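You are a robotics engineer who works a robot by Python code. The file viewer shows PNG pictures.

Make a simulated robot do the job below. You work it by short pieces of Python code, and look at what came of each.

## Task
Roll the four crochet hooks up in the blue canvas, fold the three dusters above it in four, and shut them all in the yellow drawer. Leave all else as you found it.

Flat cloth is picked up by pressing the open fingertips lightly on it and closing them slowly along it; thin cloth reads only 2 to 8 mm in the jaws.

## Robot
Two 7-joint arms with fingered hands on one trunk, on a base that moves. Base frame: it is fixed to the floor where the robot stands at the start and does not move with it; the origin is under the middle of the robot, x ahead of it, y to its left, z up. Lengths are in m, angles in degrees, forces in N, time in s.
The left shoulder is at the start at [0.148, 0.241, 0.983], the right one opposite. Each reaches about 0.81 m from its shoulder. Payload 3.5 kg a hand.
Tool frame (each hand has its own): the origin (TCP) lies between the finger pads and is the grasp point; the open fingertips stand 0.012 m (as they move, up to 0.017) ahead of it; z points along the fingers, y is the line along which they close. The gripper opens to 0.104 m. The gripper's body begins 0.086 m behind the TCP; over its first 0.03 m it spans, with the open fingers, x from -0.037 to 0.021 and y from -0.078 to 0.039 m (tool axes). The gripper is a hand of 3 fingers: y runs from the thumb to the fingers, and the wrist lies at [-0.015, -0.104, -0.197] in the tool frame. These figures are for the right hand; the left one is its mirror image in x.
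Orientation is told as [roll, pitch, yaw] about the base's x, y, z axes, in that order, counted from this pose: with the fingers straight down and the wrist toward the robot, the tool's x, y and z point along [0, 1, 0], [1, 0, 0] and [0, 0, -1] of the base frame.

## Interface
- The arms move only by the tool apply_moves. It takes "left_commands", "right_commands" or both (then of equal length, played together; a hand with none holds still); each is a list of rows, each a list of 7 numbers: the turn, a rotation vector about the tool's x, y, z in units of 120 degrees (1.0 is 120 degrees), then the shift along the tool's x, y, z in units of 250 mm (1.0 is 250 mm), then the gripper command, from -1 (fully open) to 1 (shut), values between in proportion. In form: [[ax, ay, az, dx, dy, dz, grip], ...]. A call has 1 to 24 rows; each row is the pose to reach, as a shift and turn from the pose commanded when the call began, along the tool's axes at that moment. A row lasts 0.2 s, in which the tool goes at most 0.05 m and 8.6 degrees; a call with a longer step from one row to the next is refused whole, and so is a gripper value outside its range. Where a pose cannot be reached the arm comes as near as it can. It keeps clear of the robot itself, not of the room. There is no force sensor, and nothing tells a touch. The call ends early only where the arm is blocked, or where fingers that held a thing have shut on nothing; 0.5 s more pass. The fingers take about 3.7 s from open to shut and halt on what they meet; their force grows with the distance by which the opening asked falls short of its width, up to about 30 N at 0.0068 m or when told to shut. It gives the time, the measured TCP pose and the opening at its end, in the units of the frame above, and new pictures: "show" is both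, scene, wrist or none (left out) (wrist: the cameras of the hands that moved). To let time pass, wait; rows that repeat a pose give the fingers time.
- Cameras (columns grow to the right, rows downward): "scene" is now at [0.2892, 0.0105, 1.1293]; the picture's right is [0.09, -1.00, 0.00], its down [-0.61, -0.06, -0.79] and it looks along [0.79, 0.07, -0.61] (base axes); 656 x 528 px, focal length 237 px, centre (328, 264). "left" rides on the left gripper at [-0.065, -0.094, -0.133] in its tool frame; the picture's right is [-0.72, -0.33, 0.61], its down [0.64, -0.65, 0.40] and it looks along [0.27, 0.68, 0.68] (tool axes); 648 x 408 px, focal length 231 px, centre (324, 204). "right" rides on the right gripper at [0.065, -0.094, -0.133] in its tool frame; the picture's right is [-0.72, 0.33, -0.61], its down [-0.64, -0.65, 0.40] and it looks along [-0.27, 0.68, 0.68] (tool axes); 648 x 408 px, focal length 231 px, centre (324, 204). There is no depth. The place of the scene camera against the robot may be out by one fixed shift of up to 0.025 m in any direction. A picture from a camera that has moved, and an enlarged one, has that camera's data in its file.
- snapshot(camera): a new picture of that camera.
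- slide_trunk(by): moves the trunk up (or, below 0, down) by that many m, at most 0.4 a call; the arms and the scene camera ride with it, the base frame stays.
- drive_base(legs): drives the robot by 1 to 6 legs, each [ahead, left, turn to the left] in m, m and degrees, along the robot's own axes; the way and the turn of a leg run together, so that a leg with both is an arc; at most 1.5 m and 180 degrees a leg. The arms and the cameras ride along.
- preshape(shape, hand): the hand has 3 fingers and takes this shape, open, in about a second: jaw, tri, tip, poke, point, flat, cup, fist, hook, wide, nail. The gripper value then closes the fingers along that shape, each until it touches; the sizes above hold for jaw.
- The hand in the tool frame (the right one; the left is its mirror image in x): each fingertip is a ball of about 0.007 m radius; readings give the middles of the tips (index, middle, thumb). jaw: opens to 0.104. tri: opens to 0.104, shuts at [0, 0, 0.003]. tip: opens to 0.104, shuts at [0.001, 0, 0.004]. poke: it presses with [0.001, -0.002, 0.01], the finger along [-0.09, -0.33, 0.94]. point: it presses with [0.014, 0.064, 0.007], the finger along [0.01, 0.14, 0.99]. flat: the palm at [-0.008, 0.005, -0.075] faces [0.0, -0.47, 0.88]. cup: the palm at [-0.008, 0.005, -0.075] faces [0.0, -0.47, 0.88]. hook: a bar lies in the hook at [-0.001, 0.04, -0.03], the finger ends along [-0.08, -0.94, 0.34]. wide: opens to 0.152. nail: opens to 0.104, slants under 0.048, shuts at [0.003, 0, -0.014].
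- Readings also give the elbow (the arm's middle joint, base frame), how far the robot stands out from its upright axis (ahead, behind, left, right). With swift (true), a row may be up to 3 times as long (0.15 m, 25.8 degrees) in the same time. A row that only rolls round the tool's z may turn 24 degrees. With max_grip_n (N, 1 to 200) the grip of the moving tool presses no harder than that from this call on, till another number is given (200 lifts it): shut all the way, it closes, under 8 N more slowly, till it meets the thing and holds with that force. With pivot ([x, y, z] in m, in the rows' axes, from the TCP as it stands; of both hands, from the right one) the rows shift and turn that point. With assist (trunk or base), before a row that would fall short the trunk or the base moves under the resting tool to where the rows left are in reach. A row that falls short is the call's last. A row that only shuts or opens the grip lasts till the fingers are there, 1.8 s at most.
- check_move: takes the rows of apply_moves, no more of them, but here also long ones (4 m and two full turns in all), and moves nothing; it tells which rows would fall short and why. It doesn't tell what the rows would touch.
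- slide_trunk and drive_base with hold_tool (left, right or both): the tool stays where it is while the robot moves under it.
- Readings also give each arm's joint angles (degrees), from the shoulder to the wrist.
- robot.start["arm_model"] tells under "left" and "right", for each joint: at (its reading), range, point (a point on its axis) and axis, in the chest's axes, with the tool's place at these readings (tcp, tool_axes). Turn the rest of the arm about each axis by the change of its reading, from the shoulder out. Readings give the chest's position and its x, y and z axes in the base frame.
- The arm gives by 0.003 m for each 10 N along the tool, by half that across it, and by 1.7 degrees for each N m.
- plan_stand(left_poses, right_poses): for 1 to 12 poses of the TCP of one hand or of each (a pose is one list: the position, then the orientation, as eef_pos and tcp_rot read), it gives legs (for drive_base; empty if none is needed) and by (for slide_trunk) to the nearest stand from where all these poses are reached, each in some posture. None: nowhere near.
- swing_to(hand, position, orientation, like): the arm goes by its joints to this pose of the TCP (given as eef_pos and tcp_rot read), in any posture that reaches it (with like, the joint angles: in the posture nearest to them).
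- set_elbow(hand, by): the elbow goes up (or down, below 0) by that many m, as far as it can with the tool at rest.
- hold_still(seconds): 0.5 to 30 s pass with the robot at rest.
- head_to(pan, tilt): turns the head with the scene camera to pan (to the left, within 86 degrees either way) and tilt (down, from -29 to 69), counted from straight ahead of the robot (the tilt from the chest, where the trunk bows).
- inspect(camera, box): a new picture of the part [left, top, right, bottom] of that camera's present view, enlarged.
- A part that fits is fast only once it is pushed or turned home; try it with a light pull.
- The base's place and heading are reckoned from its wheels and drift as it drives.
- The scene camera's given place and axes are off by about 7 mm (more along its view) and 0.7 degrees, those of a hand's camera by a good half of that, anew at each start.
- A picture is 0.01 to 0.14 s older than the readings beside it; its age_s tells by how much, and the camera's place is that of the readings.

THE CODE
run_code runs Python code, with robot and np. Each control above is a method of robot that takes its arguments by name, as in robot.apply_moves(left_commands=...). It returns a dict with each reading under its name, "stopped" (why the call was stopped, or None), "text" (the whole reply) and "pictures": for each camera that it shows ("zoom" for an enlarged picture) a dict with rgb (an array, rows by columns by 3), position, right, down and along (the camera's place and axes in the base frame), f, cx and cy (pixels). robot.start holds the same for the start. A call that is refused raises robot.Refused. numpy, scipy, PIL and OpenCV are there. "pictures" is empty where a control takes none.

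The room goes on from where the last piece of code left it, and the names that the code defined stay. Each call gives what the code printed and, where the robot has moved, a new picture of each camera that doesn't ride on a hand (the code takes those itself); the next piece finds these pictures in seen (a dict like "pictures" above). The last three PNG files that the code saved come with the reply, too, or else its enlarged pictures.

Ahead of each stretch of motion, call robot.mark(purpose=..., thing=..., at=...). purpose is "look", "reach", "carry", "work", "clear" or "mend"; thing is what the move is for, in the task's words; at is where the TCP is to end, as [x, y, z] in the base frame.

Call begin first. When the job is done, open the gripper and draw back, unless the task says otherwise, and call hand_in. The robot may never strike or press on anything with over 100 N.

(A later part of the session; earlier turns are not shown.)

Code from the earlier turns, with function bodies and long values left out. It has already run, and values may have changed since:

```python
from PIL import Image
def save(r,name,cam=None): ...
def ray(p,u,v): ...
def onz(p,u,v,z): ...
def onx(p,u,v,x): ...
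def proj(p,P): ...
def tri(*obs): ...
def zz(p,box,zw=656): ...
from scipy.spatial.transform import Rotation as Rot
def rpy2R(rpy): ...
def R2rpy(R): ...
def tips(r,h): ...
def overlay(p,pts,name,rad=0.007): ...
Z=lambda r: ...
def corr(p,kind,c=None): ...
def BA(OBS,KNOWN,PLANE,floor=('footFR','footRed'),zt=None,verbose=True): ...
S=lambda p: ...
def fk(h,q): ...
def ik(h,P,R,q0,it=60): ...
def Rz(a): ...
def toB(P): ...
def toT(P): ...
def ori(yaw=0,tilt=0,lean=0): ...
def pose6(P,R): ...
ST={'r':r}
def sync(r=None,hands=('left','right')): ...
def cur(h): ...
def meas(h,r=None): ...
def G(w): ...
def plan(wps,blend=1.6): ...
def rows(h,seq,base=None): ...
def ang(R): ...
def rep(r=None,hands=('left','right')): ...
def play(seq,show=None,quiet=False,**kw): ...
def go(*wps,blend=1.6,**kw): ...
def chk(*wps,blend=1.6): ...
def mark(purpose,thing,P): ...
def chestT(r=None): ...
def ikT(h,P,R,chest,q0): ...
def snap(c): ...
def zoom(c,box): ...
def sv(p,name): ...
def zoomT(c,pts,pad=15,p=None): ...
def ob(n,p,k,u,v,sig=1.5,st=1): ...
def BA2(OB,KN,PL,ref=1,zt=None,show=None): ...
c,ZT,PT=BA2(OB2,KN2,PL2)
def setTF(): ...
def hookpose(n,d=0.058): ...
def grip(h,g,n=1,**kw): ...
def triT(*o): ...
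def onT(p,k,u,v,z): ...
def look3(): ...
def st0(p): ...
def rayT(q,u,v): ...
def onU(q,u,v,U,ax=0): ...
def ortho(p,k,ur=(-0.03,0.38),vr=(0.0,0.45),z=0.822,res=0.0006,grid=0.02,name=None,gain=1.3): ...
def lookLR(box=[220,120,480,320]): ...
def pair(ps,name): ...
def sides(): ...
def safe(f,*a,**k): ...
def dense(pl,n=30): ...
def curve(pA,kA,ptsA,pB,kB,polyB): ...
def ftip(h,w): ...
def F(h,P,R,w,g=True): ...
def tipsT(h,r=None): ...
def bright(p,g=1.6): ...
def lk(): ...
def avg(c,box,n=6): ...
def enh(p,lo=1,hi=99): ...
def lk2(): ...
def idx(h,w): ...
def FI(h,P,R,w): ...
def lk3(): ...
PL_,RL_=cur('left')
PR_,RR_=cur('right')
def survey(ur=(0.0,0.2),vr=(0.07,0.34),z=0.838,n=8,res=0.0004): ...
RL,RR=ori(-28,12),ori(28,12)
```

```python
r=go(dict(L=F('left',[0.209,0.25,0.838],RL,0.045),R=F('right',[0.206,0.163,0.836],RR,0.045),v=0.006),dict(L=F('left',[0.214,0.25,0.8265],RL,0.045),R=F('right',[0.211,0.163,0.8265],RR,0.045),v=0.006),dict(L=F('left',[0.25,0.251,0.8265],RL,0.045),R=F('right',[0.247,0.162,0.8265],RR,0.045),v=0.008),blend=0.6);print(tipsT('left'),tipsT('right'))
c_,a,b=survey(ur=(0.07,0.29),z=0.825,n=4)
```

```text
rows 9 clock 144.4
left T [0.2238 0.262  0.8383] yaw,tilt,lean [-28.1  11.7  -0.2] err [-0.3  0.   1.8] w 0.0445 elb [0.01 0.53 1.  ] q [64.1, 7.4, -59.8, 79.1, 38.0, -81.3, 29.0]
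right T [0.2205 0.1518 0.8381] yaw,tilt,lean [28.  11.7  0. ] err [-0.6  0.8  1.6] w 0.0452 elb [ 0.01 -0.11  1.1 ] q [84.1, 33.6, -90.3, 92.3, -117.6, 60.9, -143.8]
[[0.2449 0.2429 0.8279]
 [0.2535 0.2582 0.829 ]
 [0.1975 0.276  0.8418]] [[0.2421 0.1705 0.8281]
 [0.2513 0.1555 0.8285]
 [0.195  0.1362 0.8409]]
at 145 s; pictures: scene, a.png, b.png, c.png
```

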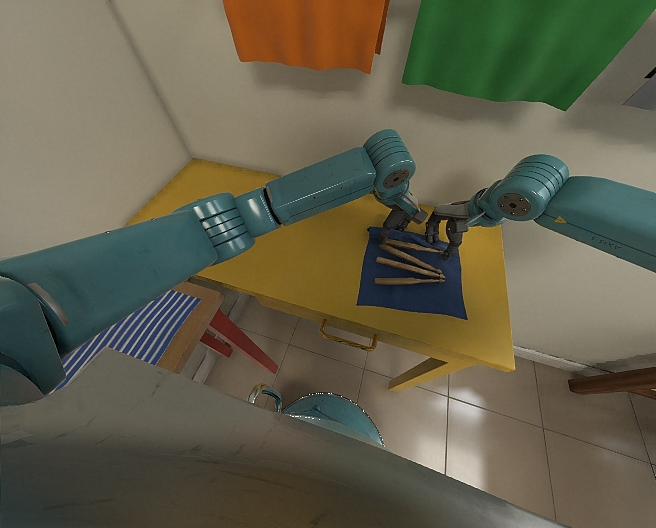

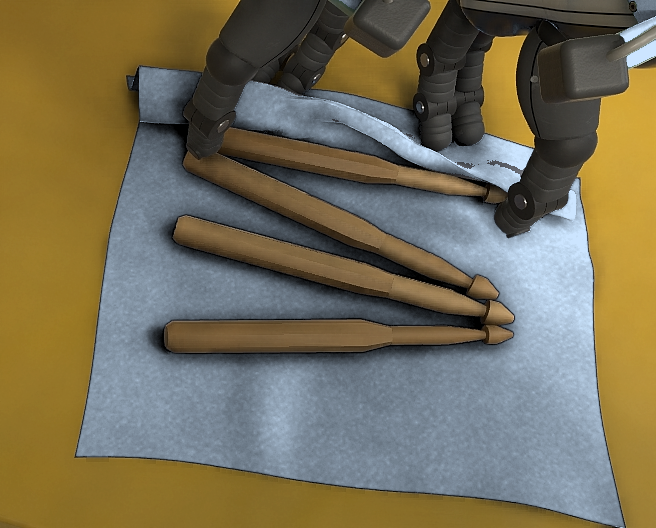

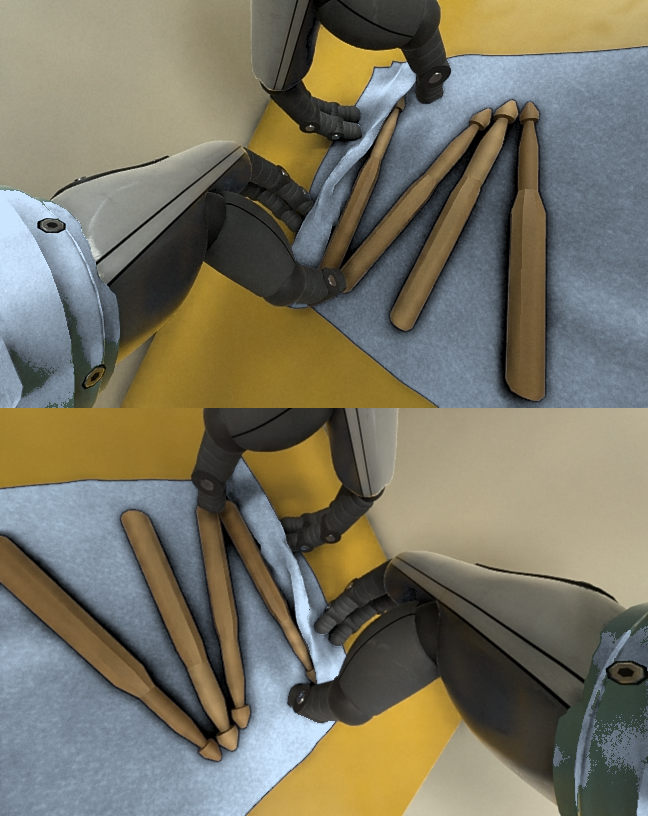

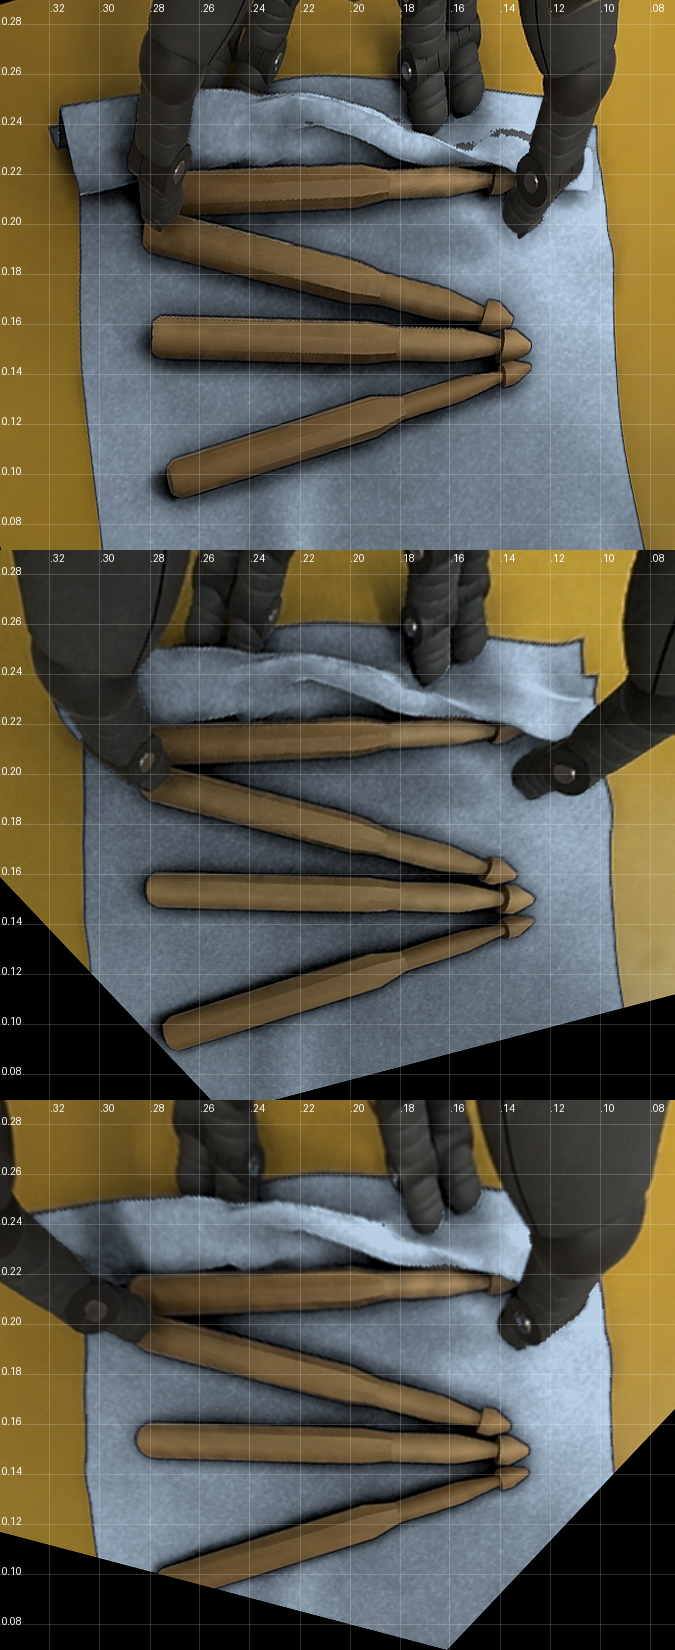

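```python
print(onT(c_,'scene',75,457,0.821))
r=go(dict(L=F('left',[0.285,0.253,0.827],RL,0.045),R=F('right',[0.282,0.160,0.827],RR,0.045),v=0.008),blend=0.8);print(tipsT('left'),tipsT('right'))
c_,a,b=survey(ur=(0.04,0.32),z=0.825,n=4,res=0.0005)
```

```text
[0.0332 0.2969 0.821 ]
rows 6 clock 146.3
left T [0.2586 0.2639 0.8381] yaw,tilt,lean [-28.1  11.7  -0.1] err [-0.5 -0.1  1.1] w 0.0445 elb [0.02 0.51 1.02] q [67.3, 4.2, -58.6, 67.8, 39.6, -77.0, 23.1]
right T [0.256  0.1487 0.8382] yaw,tilt,lean [28.  11.9 -0.2] err [-0.1 -0.3  1.2] w 0.0452 elb [ 0.02 -0.09  1.1 ] q [84.7, 29.5, -89.4, 81.6, -113.4, 59.3, -151.5]
[[0.2797 0.2448 0.8277]
 [0.2883 0.26   0.8288]
 [0.2323 0.2779 0.8416]] [[0.2781 0.1683 0.8284]
 [0.2867 0.1525 0.8289]
 [0.2305 0.1331 0.8411]]
at 147 s; pictures: scene, a.png, b.png, c.png
```

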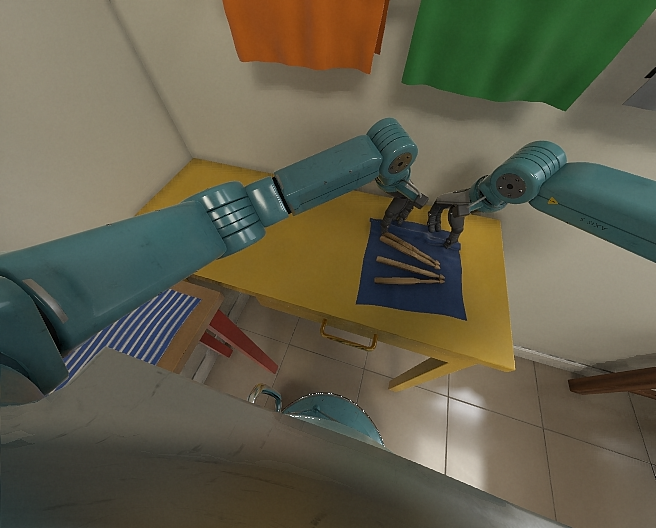

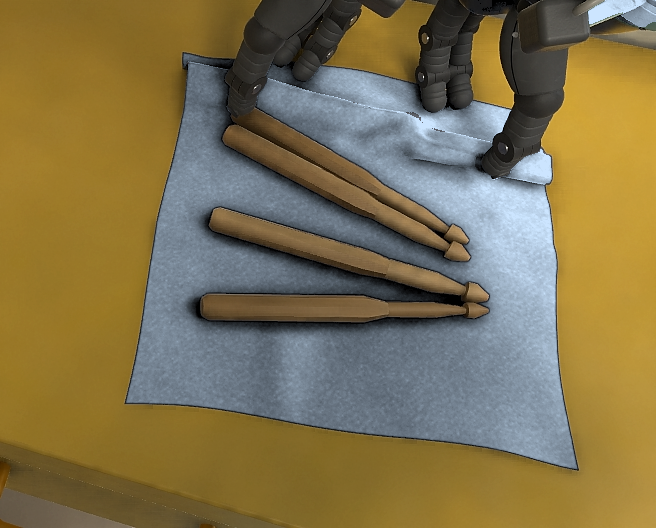

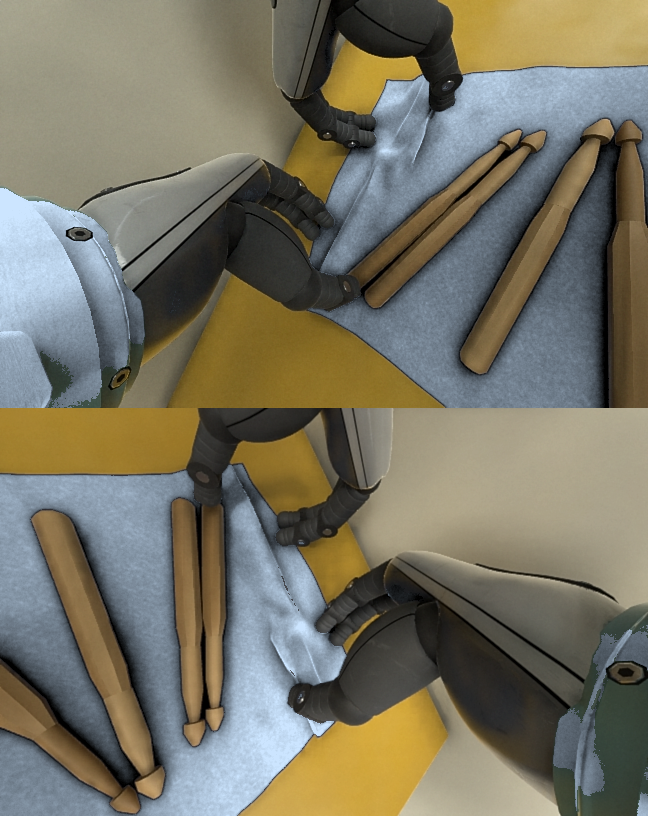

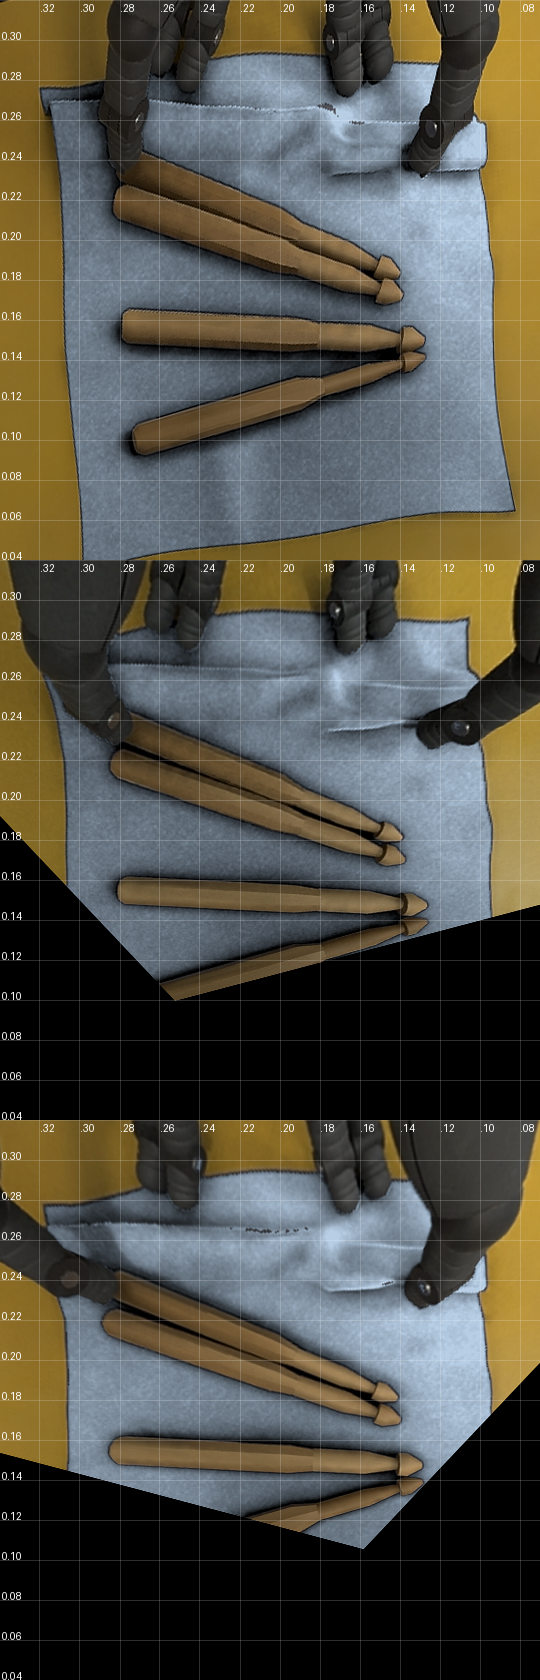

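```python
r=go(dict(L=F('left',[0.303,0.253,0.827],ori(-48,12),0.045),R=F('right',[0.316,0.158,0.827],ori(24,12),0.045),v=0.008),blend=0.8);print(tipsT('left'),tipsT('right'))
c_,a,b=survey(ur=(0.02,0.34),z=0.822,n=4,res=0.0005)
```

```text
rows 5 clock 148.2
left T [0.2824 0.2717 0.8384] yaw,tilt,lean [-48.2  11.6   0. ] err [-0.  -0.4  1.4] w 0.0452 elb [0.03 0.5  1.04] q [71.5, 2.0, -56.7, 54.0, 52.0, -71.1, -7.0]
right T [0.2891 0.1492 0.838 ] yaw,tilt,lean [24.2 11.8  0.2] err [-0.3  0.3  1. ] w 0.0452 elb [ 0.03 -0.07  1.1 ] q [85.0, 24.5, -88.4, 70.5, -111.3, 58.6, -154.2]
[[0.298  0.246  0.8285]
 [0.309  0.2579 0.8292]
 [0.2625 0.294  0.8419]] [[0.3125 0.1645 0.8283]
 [0.32   0.1509 0.8287]
 [0.2626 0.1353 0.8409]]
at 148 s; pictures: scene, a.png, b.png, c.png
```

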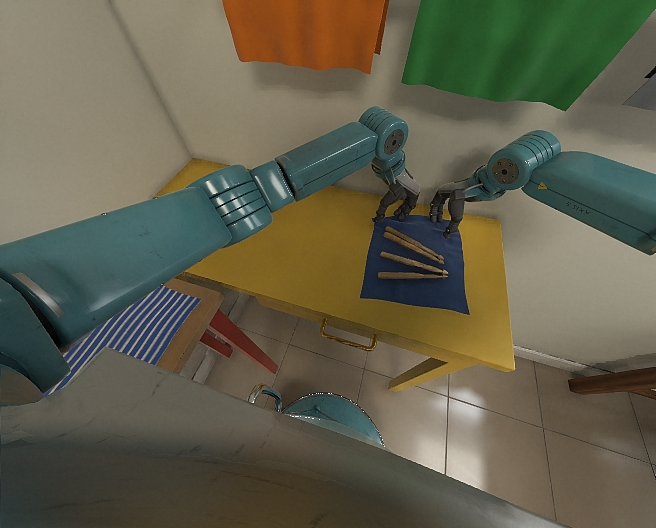

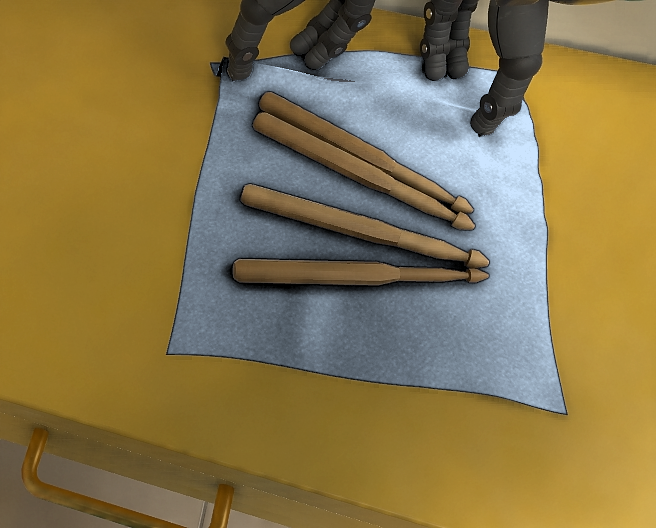

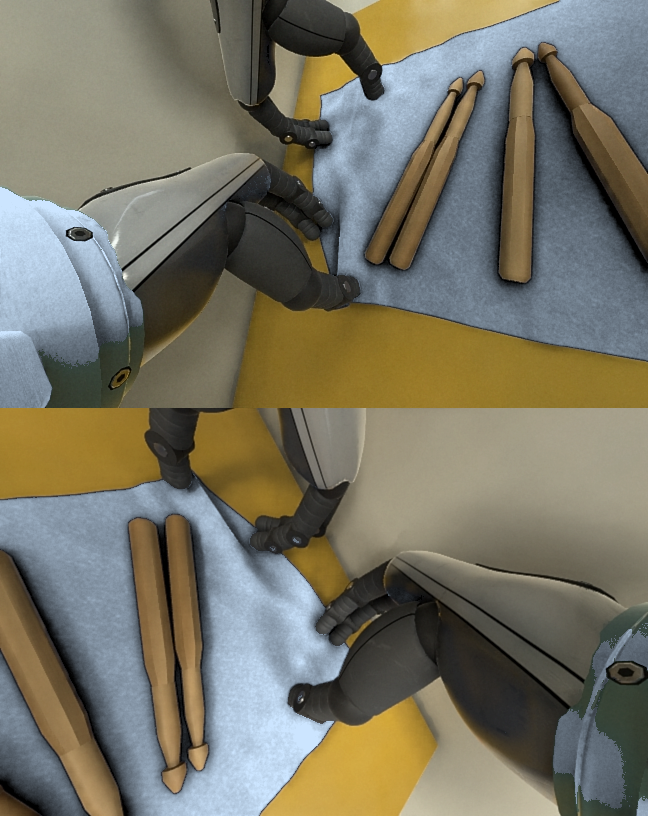

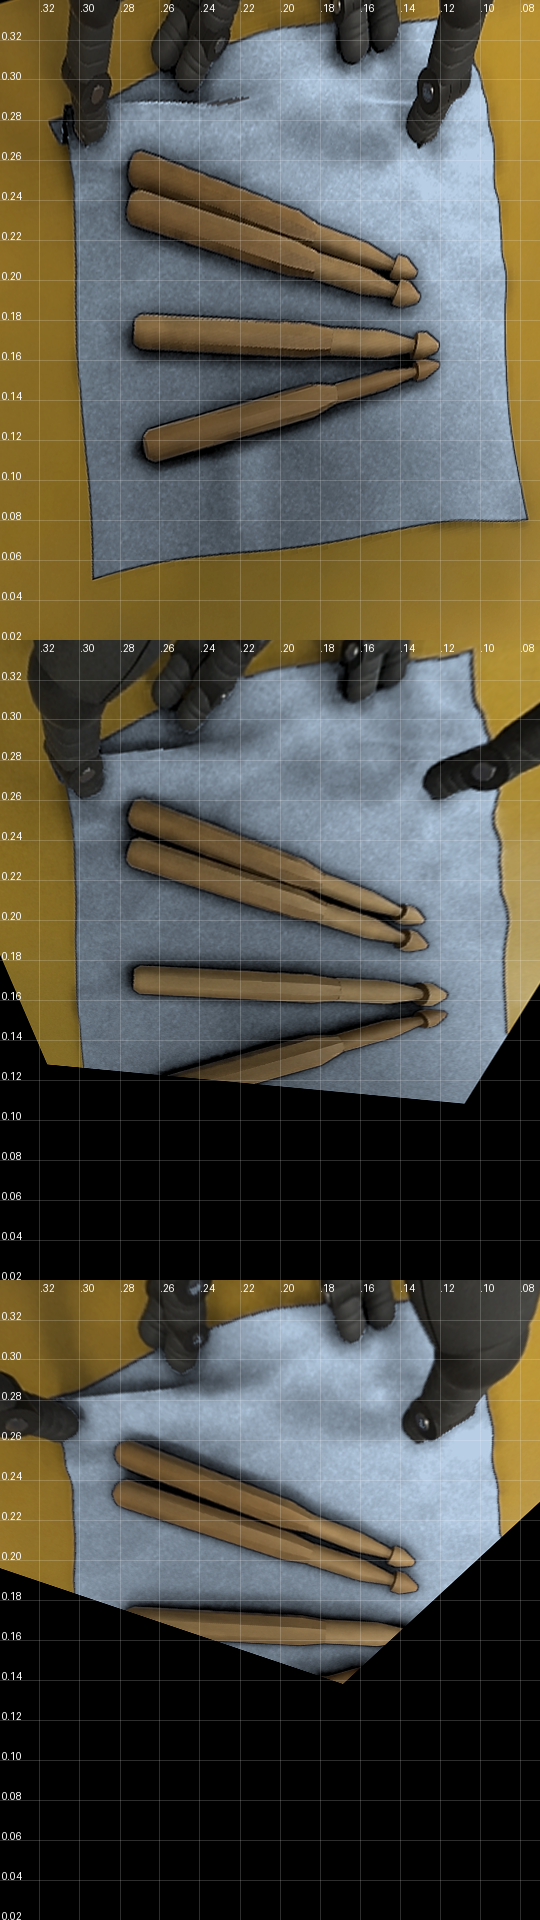

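```python
def handpts(h):
    sx=1 if h=='right' else -1
    return np.array([[0,0.06,0.01],[0,-0.06,0.01],[0.065*sx,-0.094,-0.133],[0,0.045,-0.08],[-0.015*sx,-0.104,-0.197]])
def swingsim(h,qa,qb,ch=None):
    c,Rc=ch or chestT();out=[]
    for t in np.linspace(0,1,11):
        p,R,pts,_=fk(h,np.array(qa)*(1-t)+np.array(qb)*t);H=(handpts(h)@R.T+p)@Rc.T+c;out.append(H)
    out=np.array(out);print('tcp path',(out[:,:2].mean(1)).round(2).tolist());print('min',out.reshape(-1,3).min(0),'max',out.reshape(-1,3).max(0))
ch=chestT();q0=np.array(ST['r']['right_joint angles'])
for A,B in ((([0.15,0.02,0.93],ori(20,5)),([0.16,0.04,0.93],ori(5,0))),(([0.10,-0.02,0.93],ori(20,-5)),([0.14,0.03,0.93],ori(10,-5)))):
    qa,e,_=ikT('right',*A,ch,q0);qf=qa+[0,0,0,0,180,-2*qa[5],180];qb,e2,_=ikT('right',*B,ch,qf);print(qa.round(),qb.round(),e,e2);swingsim('right',qa,qb)
```

```text
[  90.   67.  -86.  123. -115.   63. -140.] [ 88.  62. -86. 127.  49. -71.  66.] 1.924541620700718e-05 0.0001455213592301699
tcp path [[0.15, 0.02, 0.92], [0.12, 0.11, 0.95], [0.11, 0.18, 1.01], [0.13, 0.21, 1.09], [0.17, 0.2, 1.14], [0.22, 0.17, 1.16], [0.26, 0.13, 1.14], [0.28, 0.09, 1.09], [0.26, 0.06, 1.02], [0.22, 0.05, 0.96], [0.16, 0.04, 0.92]]
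min [ 0.0507 -0.0236  0.9148] max [0.2903 0.2246 1.2056]
[  84.   87.  -86.  137. -126.   48. -138.] [ 85.  70. -85. 134.  43. -64.  64.] 8.19648066707318e-06 0.0001280171703585248
tcp path [[0.1, -0.02, 0.92], [0.08, 0.07, 0.95], [0.08, 0.13, 1.01], [0.1, 0.15, 1.08], [0.13, 0.15, 1.13], [0.18, 0.11, 1.15], [0.22, 0.08, 1.13], [0.23, 0.05, 1.08], [0.22, 0.03, 1.02], [0.19, 0.02, 0.96], [0.14, 0.03, 0.92]]
min [-0.0211 -0.0754  0.9148] max [0.2501 0.1633 1.192 ]
at 148 s; pictures: none, as the robot has not moved
```

```python
def Rxw(a):return Rot.from_euler('x',a,degrees=True).as_matrix()
RLp=Rxw(-16)@ori(-52,10)
Y=6
def Pc(u,z=0.8308):return [u,0.225+(u-0.16)*np.tan(np.radians(Y))*0.5,z]
W=[dict(R=F('right',[0.312,0.158,0.85],ori(22,12),0.055),L=F('left',[0.303,0.253,0.8278],Rxw(-5)@ori(-49,12),0.045),v=0.015),dict(R=F('right',[0.262,0.215,0.86],ori(Y,13),0.104),L=F('left',[0.303,0.253,0.8288],RLp,0.045)),dict(R=F('right',Pc(0.259,0.845),ori(Y,13),0.104),v=0.012)]
chk(*W)
mark('mend','crochet hooks',F('right',Pc(0.259,0.845),ori(Y,13),0.104)[0])
r=go(*W);print(tipsT('left'),tipsT('right'))
pair([snap('left'),snap('right')],'a')
```

```text
14 rows: every row is in reach
left fingertips at the last pose, as now bent (base frame): [[0.918, 0.003, 0.83], [0.93, 0.013, 0.828], [0.889, 0.057, 0.827]]
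right fingertips at the last pose, as now bent (base frame): [[0.847, -0.003, 0.851], [0.849, -0.019, 0.852], [0.79, -0.011, 0.866]]
rows 14 clock 151.3
left T [0.2835 0.2749 0.8334] yaw,tilt,lean [-53.2  -2.7  -9.8] err [-0.1 -0.6  1.6] w 0.0445 elb [0.01 0.53 1.01] q [63.7, 8.4, -47.6, 58.9, 63.8, -62.4, -19.9]
right T [0.2023 0.227  0.862 ] yaw,tilt,lean [ 6.  12.9 -0.1] err [-0.2  0.3 -0.2] w 0.0992 elb [ 0.04 -0.05  1.1 ] q [87.0, 20.7, -90.8, 93.2, -124.4, 76.7, -109.8]
[[0.2964 0.2479 0.832 ]
 [0.3092 0.2575 0.8296]
 [0.2651 0.2983 0.8294]] [[0.2578 0.2384 0.8461]
 [0.261  0.2224 0.845 ]
 [0.1452 0.2206 0.8727]]
at 151 s; pictures: scene, a.png
```

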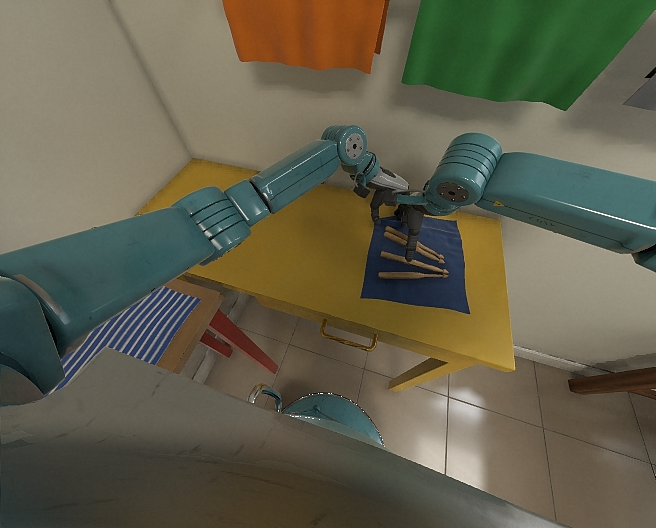

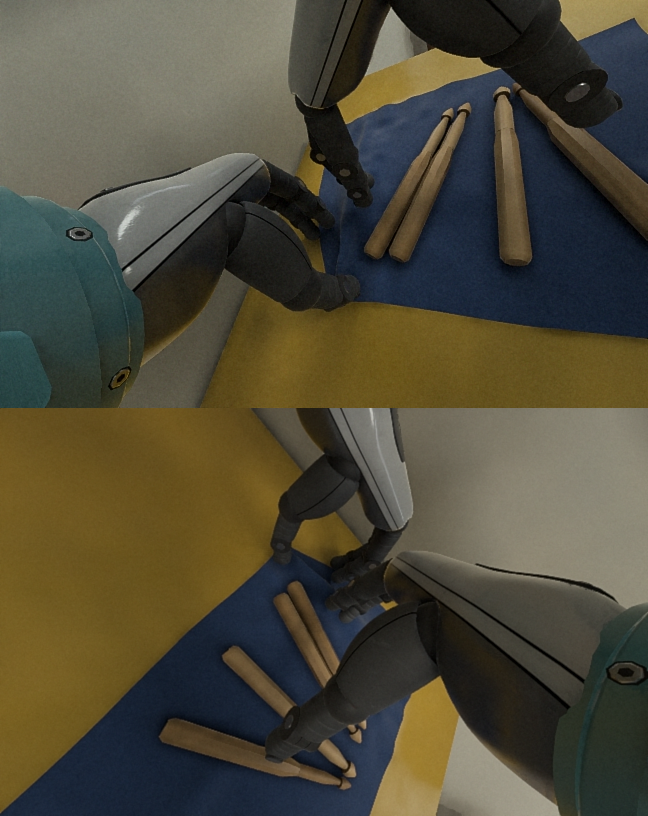

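```python
r=go(dict(R=F('right',Pc(0.259),ori(Y,13),0.104),v=0.01),dict(R=F('right',Pc(0.222),ori(Y,11),0.104),v=0.008),dict(R=F('right',Pc(0.216),ori(Y,0.5),0.104),w=5),blend=0.8);print(tipsT('right'))
pair([snap('left'),snap('right')],'a')
```

```text
rows 10 clock 153.8
right T [0.1569 0.2244 0.8352] yaw,tilt,lean [6.  0.7 0.1] err [-0.2  0.2 -0.1] w 0.0992 elb [ 0.02 -0.08  1.08] q [81.9, 25.8, -97.2, 112.0, -146.7, 79.3, -91.7]
[[0.2144 0.236  0.8316]
 [0.2178 0.2201 0.8307]
 [0.0988 0.2179 0.8335]]
at 154 s; pictures: scene, a.png
```

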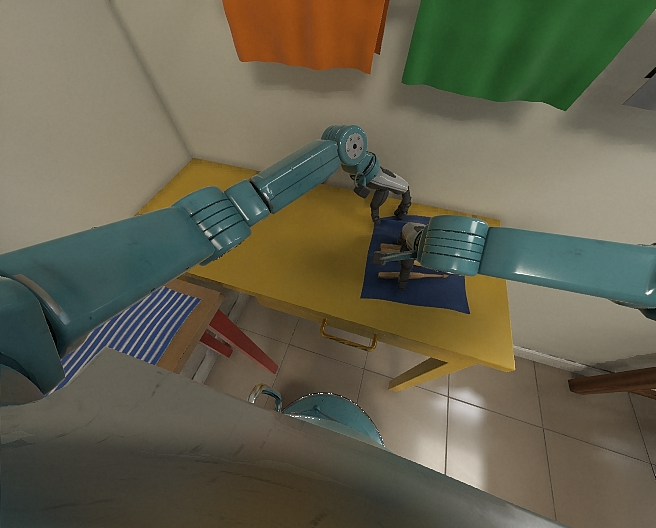

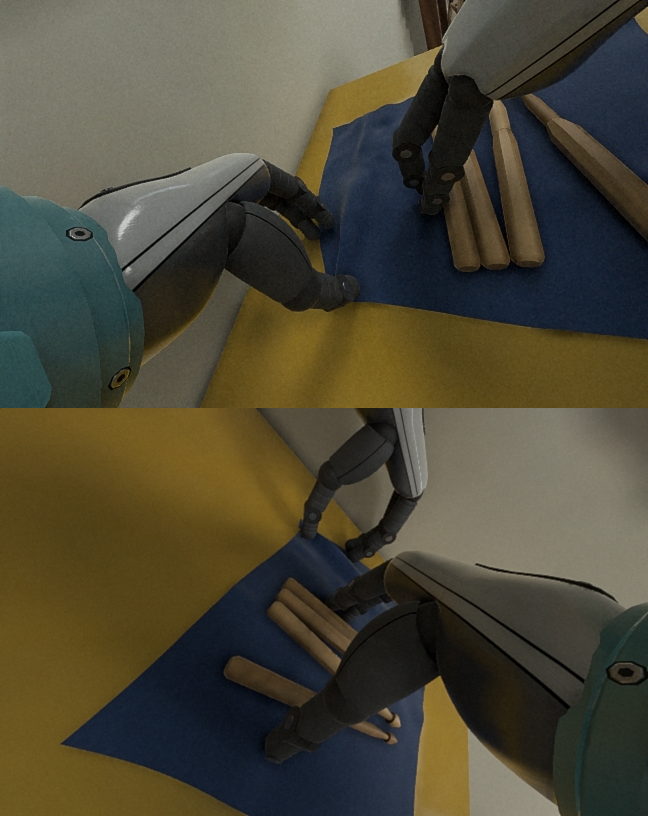

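```python
r=go(dict(R=F('right',Pc(0.191),ori(Y,0),0.058)),dict(n=1),blend=0.8,max_grip_n=6);print(tipsT('right'))
pair([snap('left'),snap('right')],'a');sv(zoom('scene',[345,205,480,325]),'b')
```

```text
rows 10 clock 157.2
right T [0.1544 0.2247 0.8347] yaw,tilt,lean [6.1 0.2 0.2] err [-0.5 -0.6 -0.1] w 0.0597 elb [ 0.02 -0.08  1.08] q [81.7, 25.9, -97.5, 112.8, -147.6, 79.6, -91.1]
[[0.1908 0.2348 0.8313]
 [0.1912 0.2173 0.8306]
 [0.1162 0.2207 0.8323]]
at 157 s; pictures: scene, a.png, b.png
```

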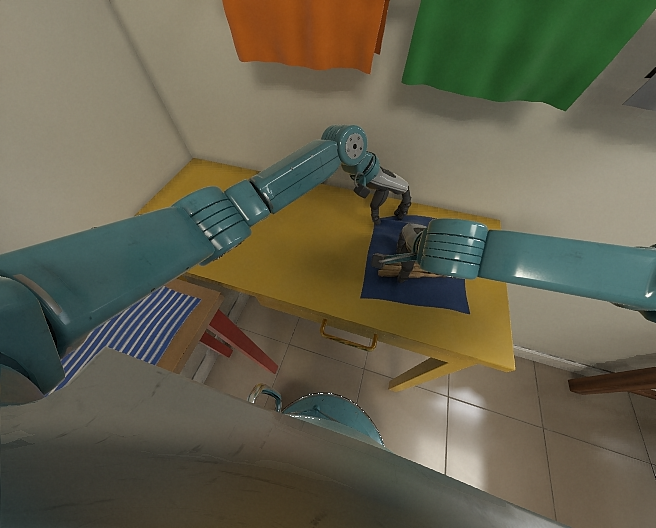

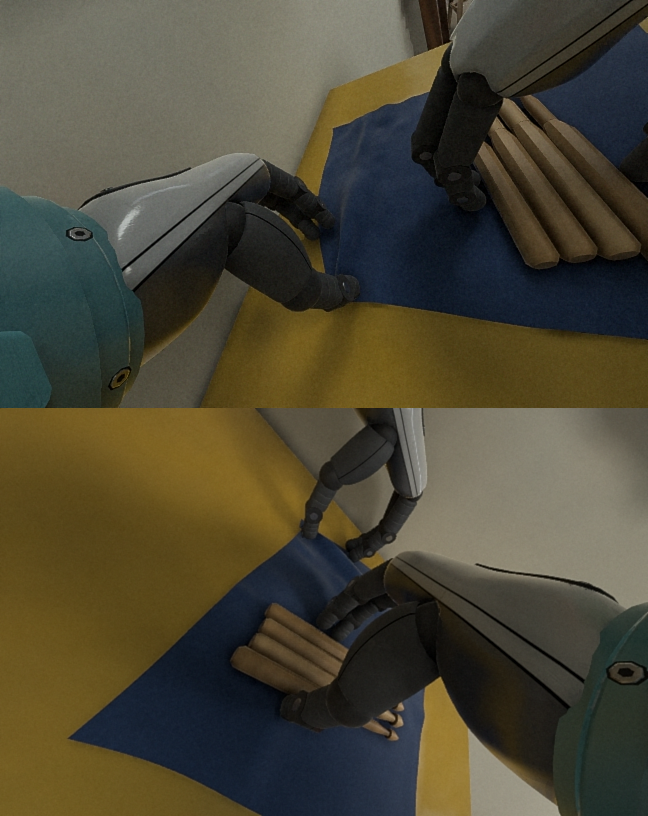

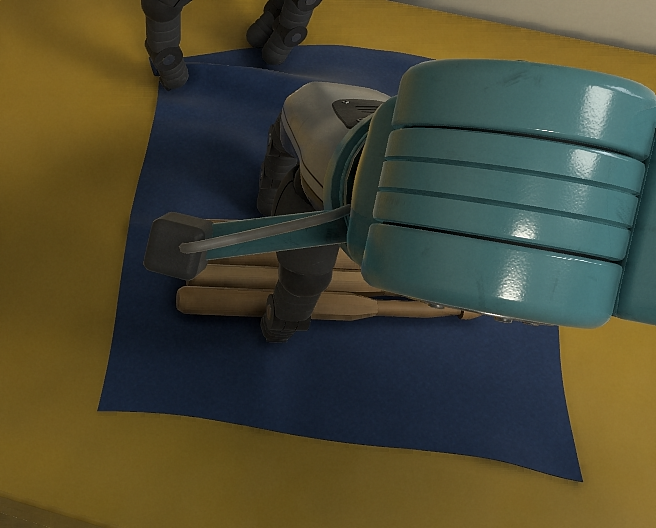

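```python
mark('clear','crochet hooks',[0.10,0.08,0.91])
PL_,RL_=cur('left');PR_,RR_=cur('right')
r=go(dict(R=(PR_+[0,0,0.004],None,G(0.068)),n=1.5),dict(R=(PR_+[0,0,0.04],None,None),L=(PL_+[0,0,0.03],None,None),v=0.02),dict(R=([0.11,0.02,0.92],ori(12,0),G(0.045)),L=([0.13,0.33,0.90],ori(-12,0),G(0.045))))
for t,y in((-10,-10),(-20,-10),(-30,-10),(-30,-30),(-40,-25)):
    c=robot.check_move(left_commands=rows('left',[(np.array([0.0,0.27,0.826]),ori(y,t),0.0)]));print(t,y,c['text'].split('\n')[0][:400])
c_,a,b=survey(ur=(0.02,0.34),z=0.822,n=2,res=0.0005)
```

```text
rows 11 clock 159.9
left T [0.1302 0.3305 0.8997] yaw,tilt,lean [-11.9  -0.2  -0.1] err [ 0.2  0.5 -0.3] w 0.0445 elb [-0.04  0.6   0.96] q [51.6, 22.4, -54.9, 125.0, 21.9, -102.6, 53.9]
right T [0.1099 0.02   0.9196] yaw,tilt,lean [11.9  0.   0.1] err [-0.1 -0.  -0.4] w 0.0448 elb [-0.14 -0.25  1.15] q [92.9, 73.7, -95.0, 136.9, -131.1, 62.7, -118.9]
-10 -10 left hand would fall short: row 1 (row 1: the arm would meet the robot's body; short by 0.044 m and 3.0 degrees; the last pose is in reach with the trunk moved by 0.1 m; with assist the robot looks for a place from which the rows are in reach)
-20 -10 left hand would fall short: row 1 (row 1: the arm would meet the robot's body; short by 0.06 m and 7.0 degrees; the last pose is in reach with the trunk moved by 0.1 m; with assist the robot looks for a place from which the rows are in reach)
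-30 -10 left hand would fall short: row 1 (row 1: the arm would meet the robot's body; short by 0.072 m and 14.0 degrees; the last pose is in reach with the trunk moved by 0.1 m; with assist the robot looks for a place from which the rows are in reach)
-30 -30 left hand would fall short: row 1 (row 1: the arm would meet the robot's body; short by 0.045 m and 10.0 degrees; the last pose is in reach with the trunk moved by 0.05 m; with assist the robot looks for a place from which the rows are in reach)
-40 -25 left hand would fall short: row 1 (row 1: the arm would meet the robot's body; short by 0.06 m and 15.0 degrees; the last pose is in reach with the trunk moved by 0.05 m; with assist the robot looks for a place from which the rows are in reach)
at 160 s; pictures: scene, a.png, b.png, c.png
```

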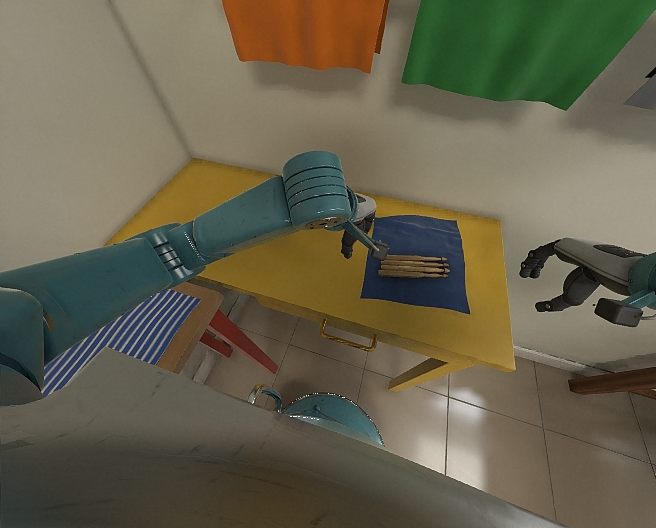

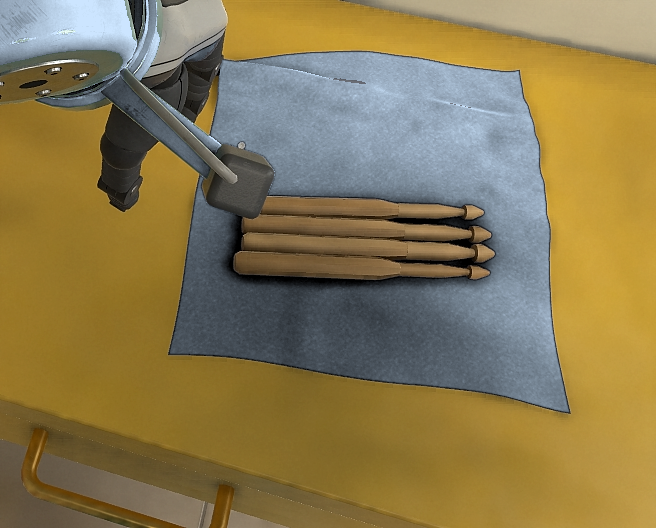

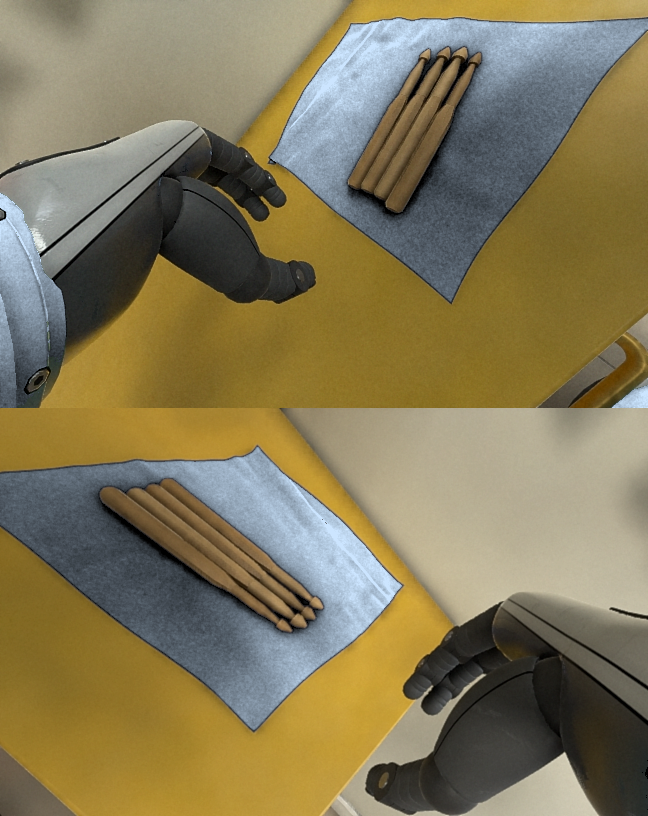

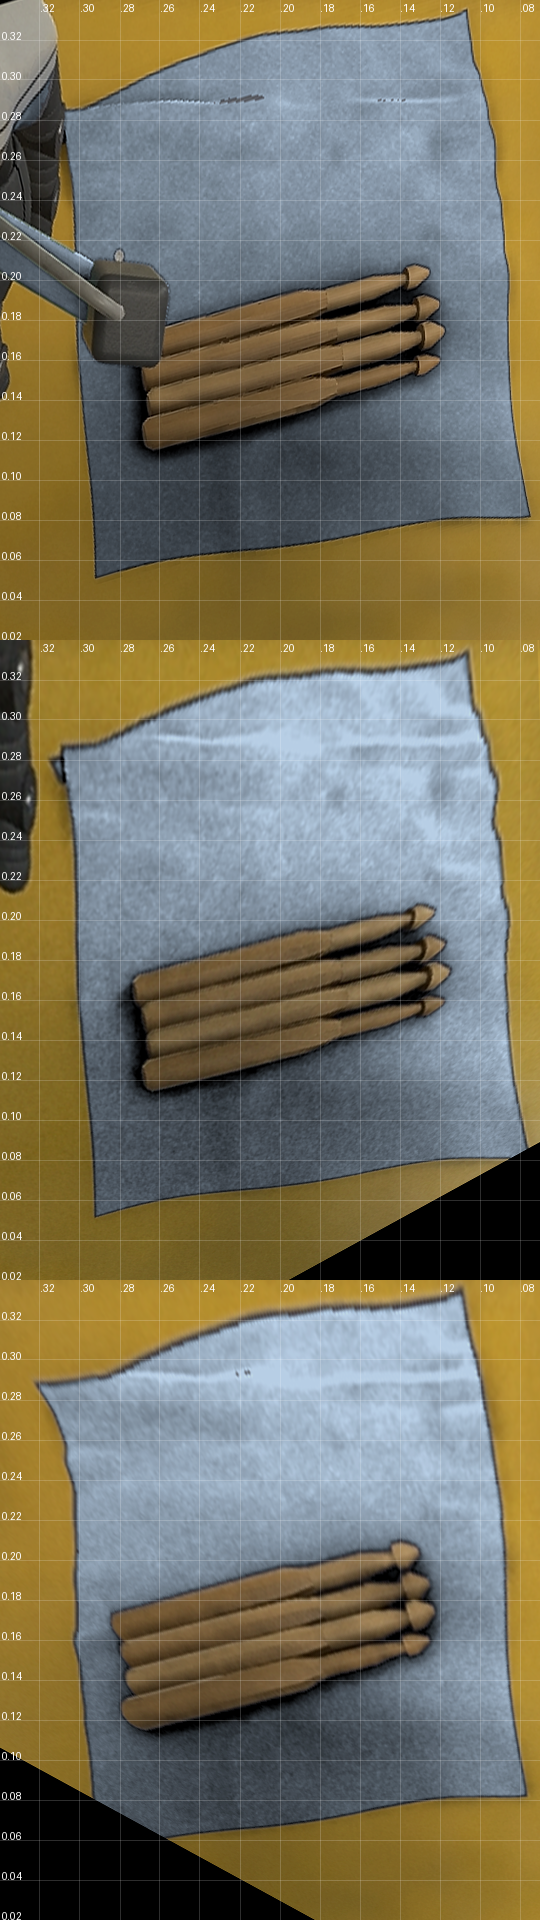

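```python
mark('reach','blue canvas',[0.07,0.27,0.85])
r=robot.slide_trunk(by=0.09);ST['r']=r;sync();print(r['chest position'],r['chest axes'])
r=robot.drive_base(legs=[[0.0,-0.085,0.0]]);ST['r']=r;sync();rep();print(toT(np.r_[r['robot x, y, heading'][:2],0]),r['robot x, y, heading'],chestT()[0])
pS=snap('scene')
D1=zoomT('scene',[[0,0,0.82],[0.37,0,0.82],[0.05,0.3,0.82],[0.3,0.32,0.82],[0,0.37,0.74]],8);sv(D1,'a');D2=zoomT('scene',[[0,0.92,0.82],[0.37,0.92,0.82]],15);sv(D2,'b')
for n in('tNR','tFR','hL','hR'):print(n,proj(corr(D1,'scene'),PT[n]))
for n in('tNL','tFL'):print(n,proj(corr(D2,'scene'),PT[n]))
pl=snap('left');pr=snap('right');pair([pl,pr],'c')
```

```text
[0.3326, 0.078, 1.2602] [[0.992, -0.0898, -0.0887], [0.0901, 0.9959, 0.0], [0.0883, -0.008, 0.9961]]
left T [0.1303 0.246  0.9894] yaw,tilt,lean [-11.9   0.   -0.2] err [0. 0. 0.] w 0.0445 elb [-0.09  0.48  1.02] q [39.4, 13.6, -42.7, 119.4, 14.0, -103.1, 38.7]
right T [ 0.1099 -0.0644  1.0102] yaw,tilt,lean [11.9  0.   0. ] err [0. 0. 0.] w 0.0452 elb [-0.15 -0.33  1.2 ] q [63.0, 68.9, -65.2, 131.2, -130.2, 68.7, -127.9]
[-0.325   0.1804  0.    ] [0.2908, -0.0101, -5.2] [-0.2919  0.1875  1.2602]
tNR [591.7099 497.9541]
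tFR [613.7676  53.1484]
hL [ 62.1189 359.638 ]
hR [213.3877 406.281 ]
tNL [148.1966 455.6889]
tFL [521.3826  73.5679]
at 163 s; pictures: scene, a.png, b.png, c.png
```

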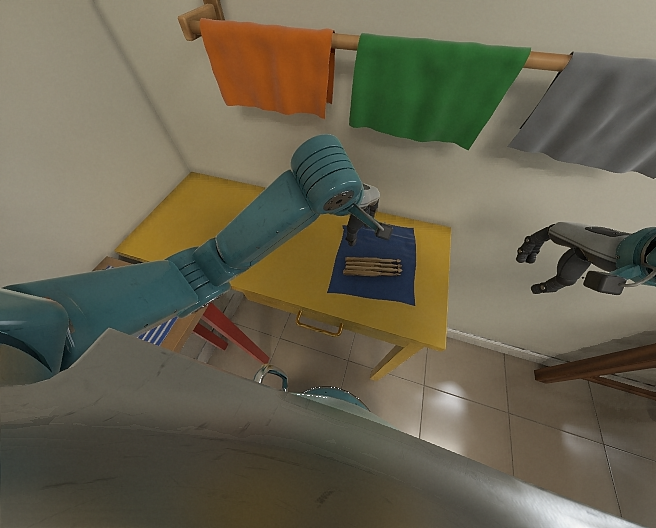

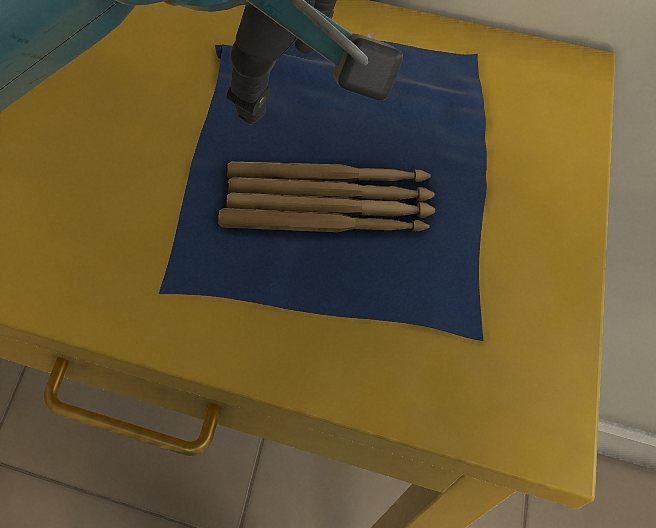

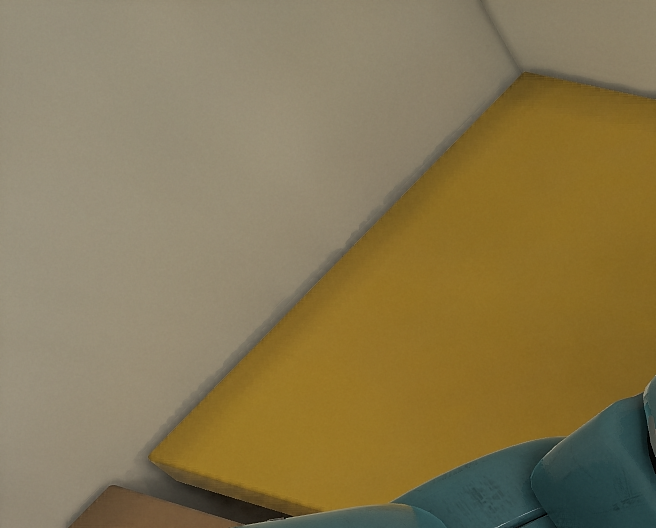

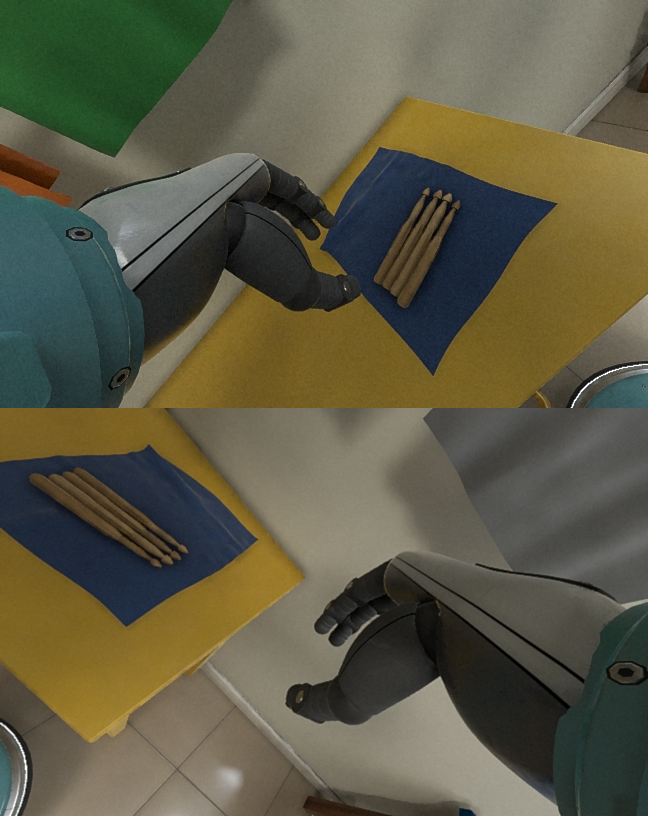

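```python
ch=chestT();q0=np.array(ST['r']['right_joint angles'])
for B in (([0.04,0.04,0.90],ori(8,-20)),([0.03,0.0,0.92],ori(15,-15)),([0.06,0.08,0.88],ori(8,-20))):
    qf=q0+[0,0,0,0,180,-2*q0[5],180];qb,e2,pts=ikT('right',*B,ch,qf);print(qb.round(),e2,pts[3].round(2));swingsim('right',q0,qb)
for t,y in((-20,-8),(-30,-8),(-40,-8)):
    c=robot.check_move(left_commands=rows('left',[(np.array([0.0,0.27,0.826]),ori(y,t),0.0)]));print(t,y,c['text'].split('\n')[0][:400])
```

```text
[ 33.  52. -82. 138. -22. -77.  82.] 5.4627413520255944e-05 [-0.17 -0.27  1.08]
tcp path [[0.11, -0.06, 1.0], [0.07, 0.03, 1.0], [0.04, 0.11, 1.04], [0.03, 0.15, 1.09], [0.05, 0.16, 1.13], [0.08, 0.15, 1.14], [0.11, 0.13, 1.13], [0.12, 0.1, 1.08], [0.12, 0.08, 1.01], [0.09, 0.06, 0.95], [0.04, 0.04, 0.89]]
min [-0.1214 -0.1007  0.8701] max [0.1688 0.1945 1.2075]
[ 36.  66. -77. 143.  -8. -65.  77.] 0.0043236055699566005 [-0.19 -0.32  1.13]
tcp path [[0.11, -0.06, 1.0], [0.07, 0.02, 1.0], [0.04, 0.09, 1.04], [0.03, 0.13, 1.08], [0.04, 0.14, 1.12], [0.07, 0.13, 1.14], [0.1, 0.1, 1.12], [0.12, 0.07, 1.08], [0.11, 0.04, 1.02], [0.08, 0.02, 0.96], [0.03, -0.0, 0.91]]
min [-0.111  -0.1007  0.8929] max [0.1688 0.1658 1.2075]
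[ 36.  42. -83. 129. -21. -79.  82.] 8.572553539199182e-05 [-0.15 -0.23  1.05]
tcp path [[0.11, -0.06, 1.0], [0.08, 0.04, 1.0], [0.05, 0.12, 1.04], [0.04, 0.16, 1.09], [0.06, 0.18, 1.13], [0.09, 0.17, 1.14], [0.13, 0.15, 1.12], [0.15, 0.13, 1.07], [0.14, 0.11, 1.0], [0.11, 0.09, 0.93], [0.06, 0.08, 0.87]]
min [-0.1014 -0.1007  0.8501] max [0.1688 0.2104 1.2075]
-20 -8 every row is in reach
-30 -8 every row is in reach
-40 -8 every row is in reach
at 163 s; pictures: scene
```

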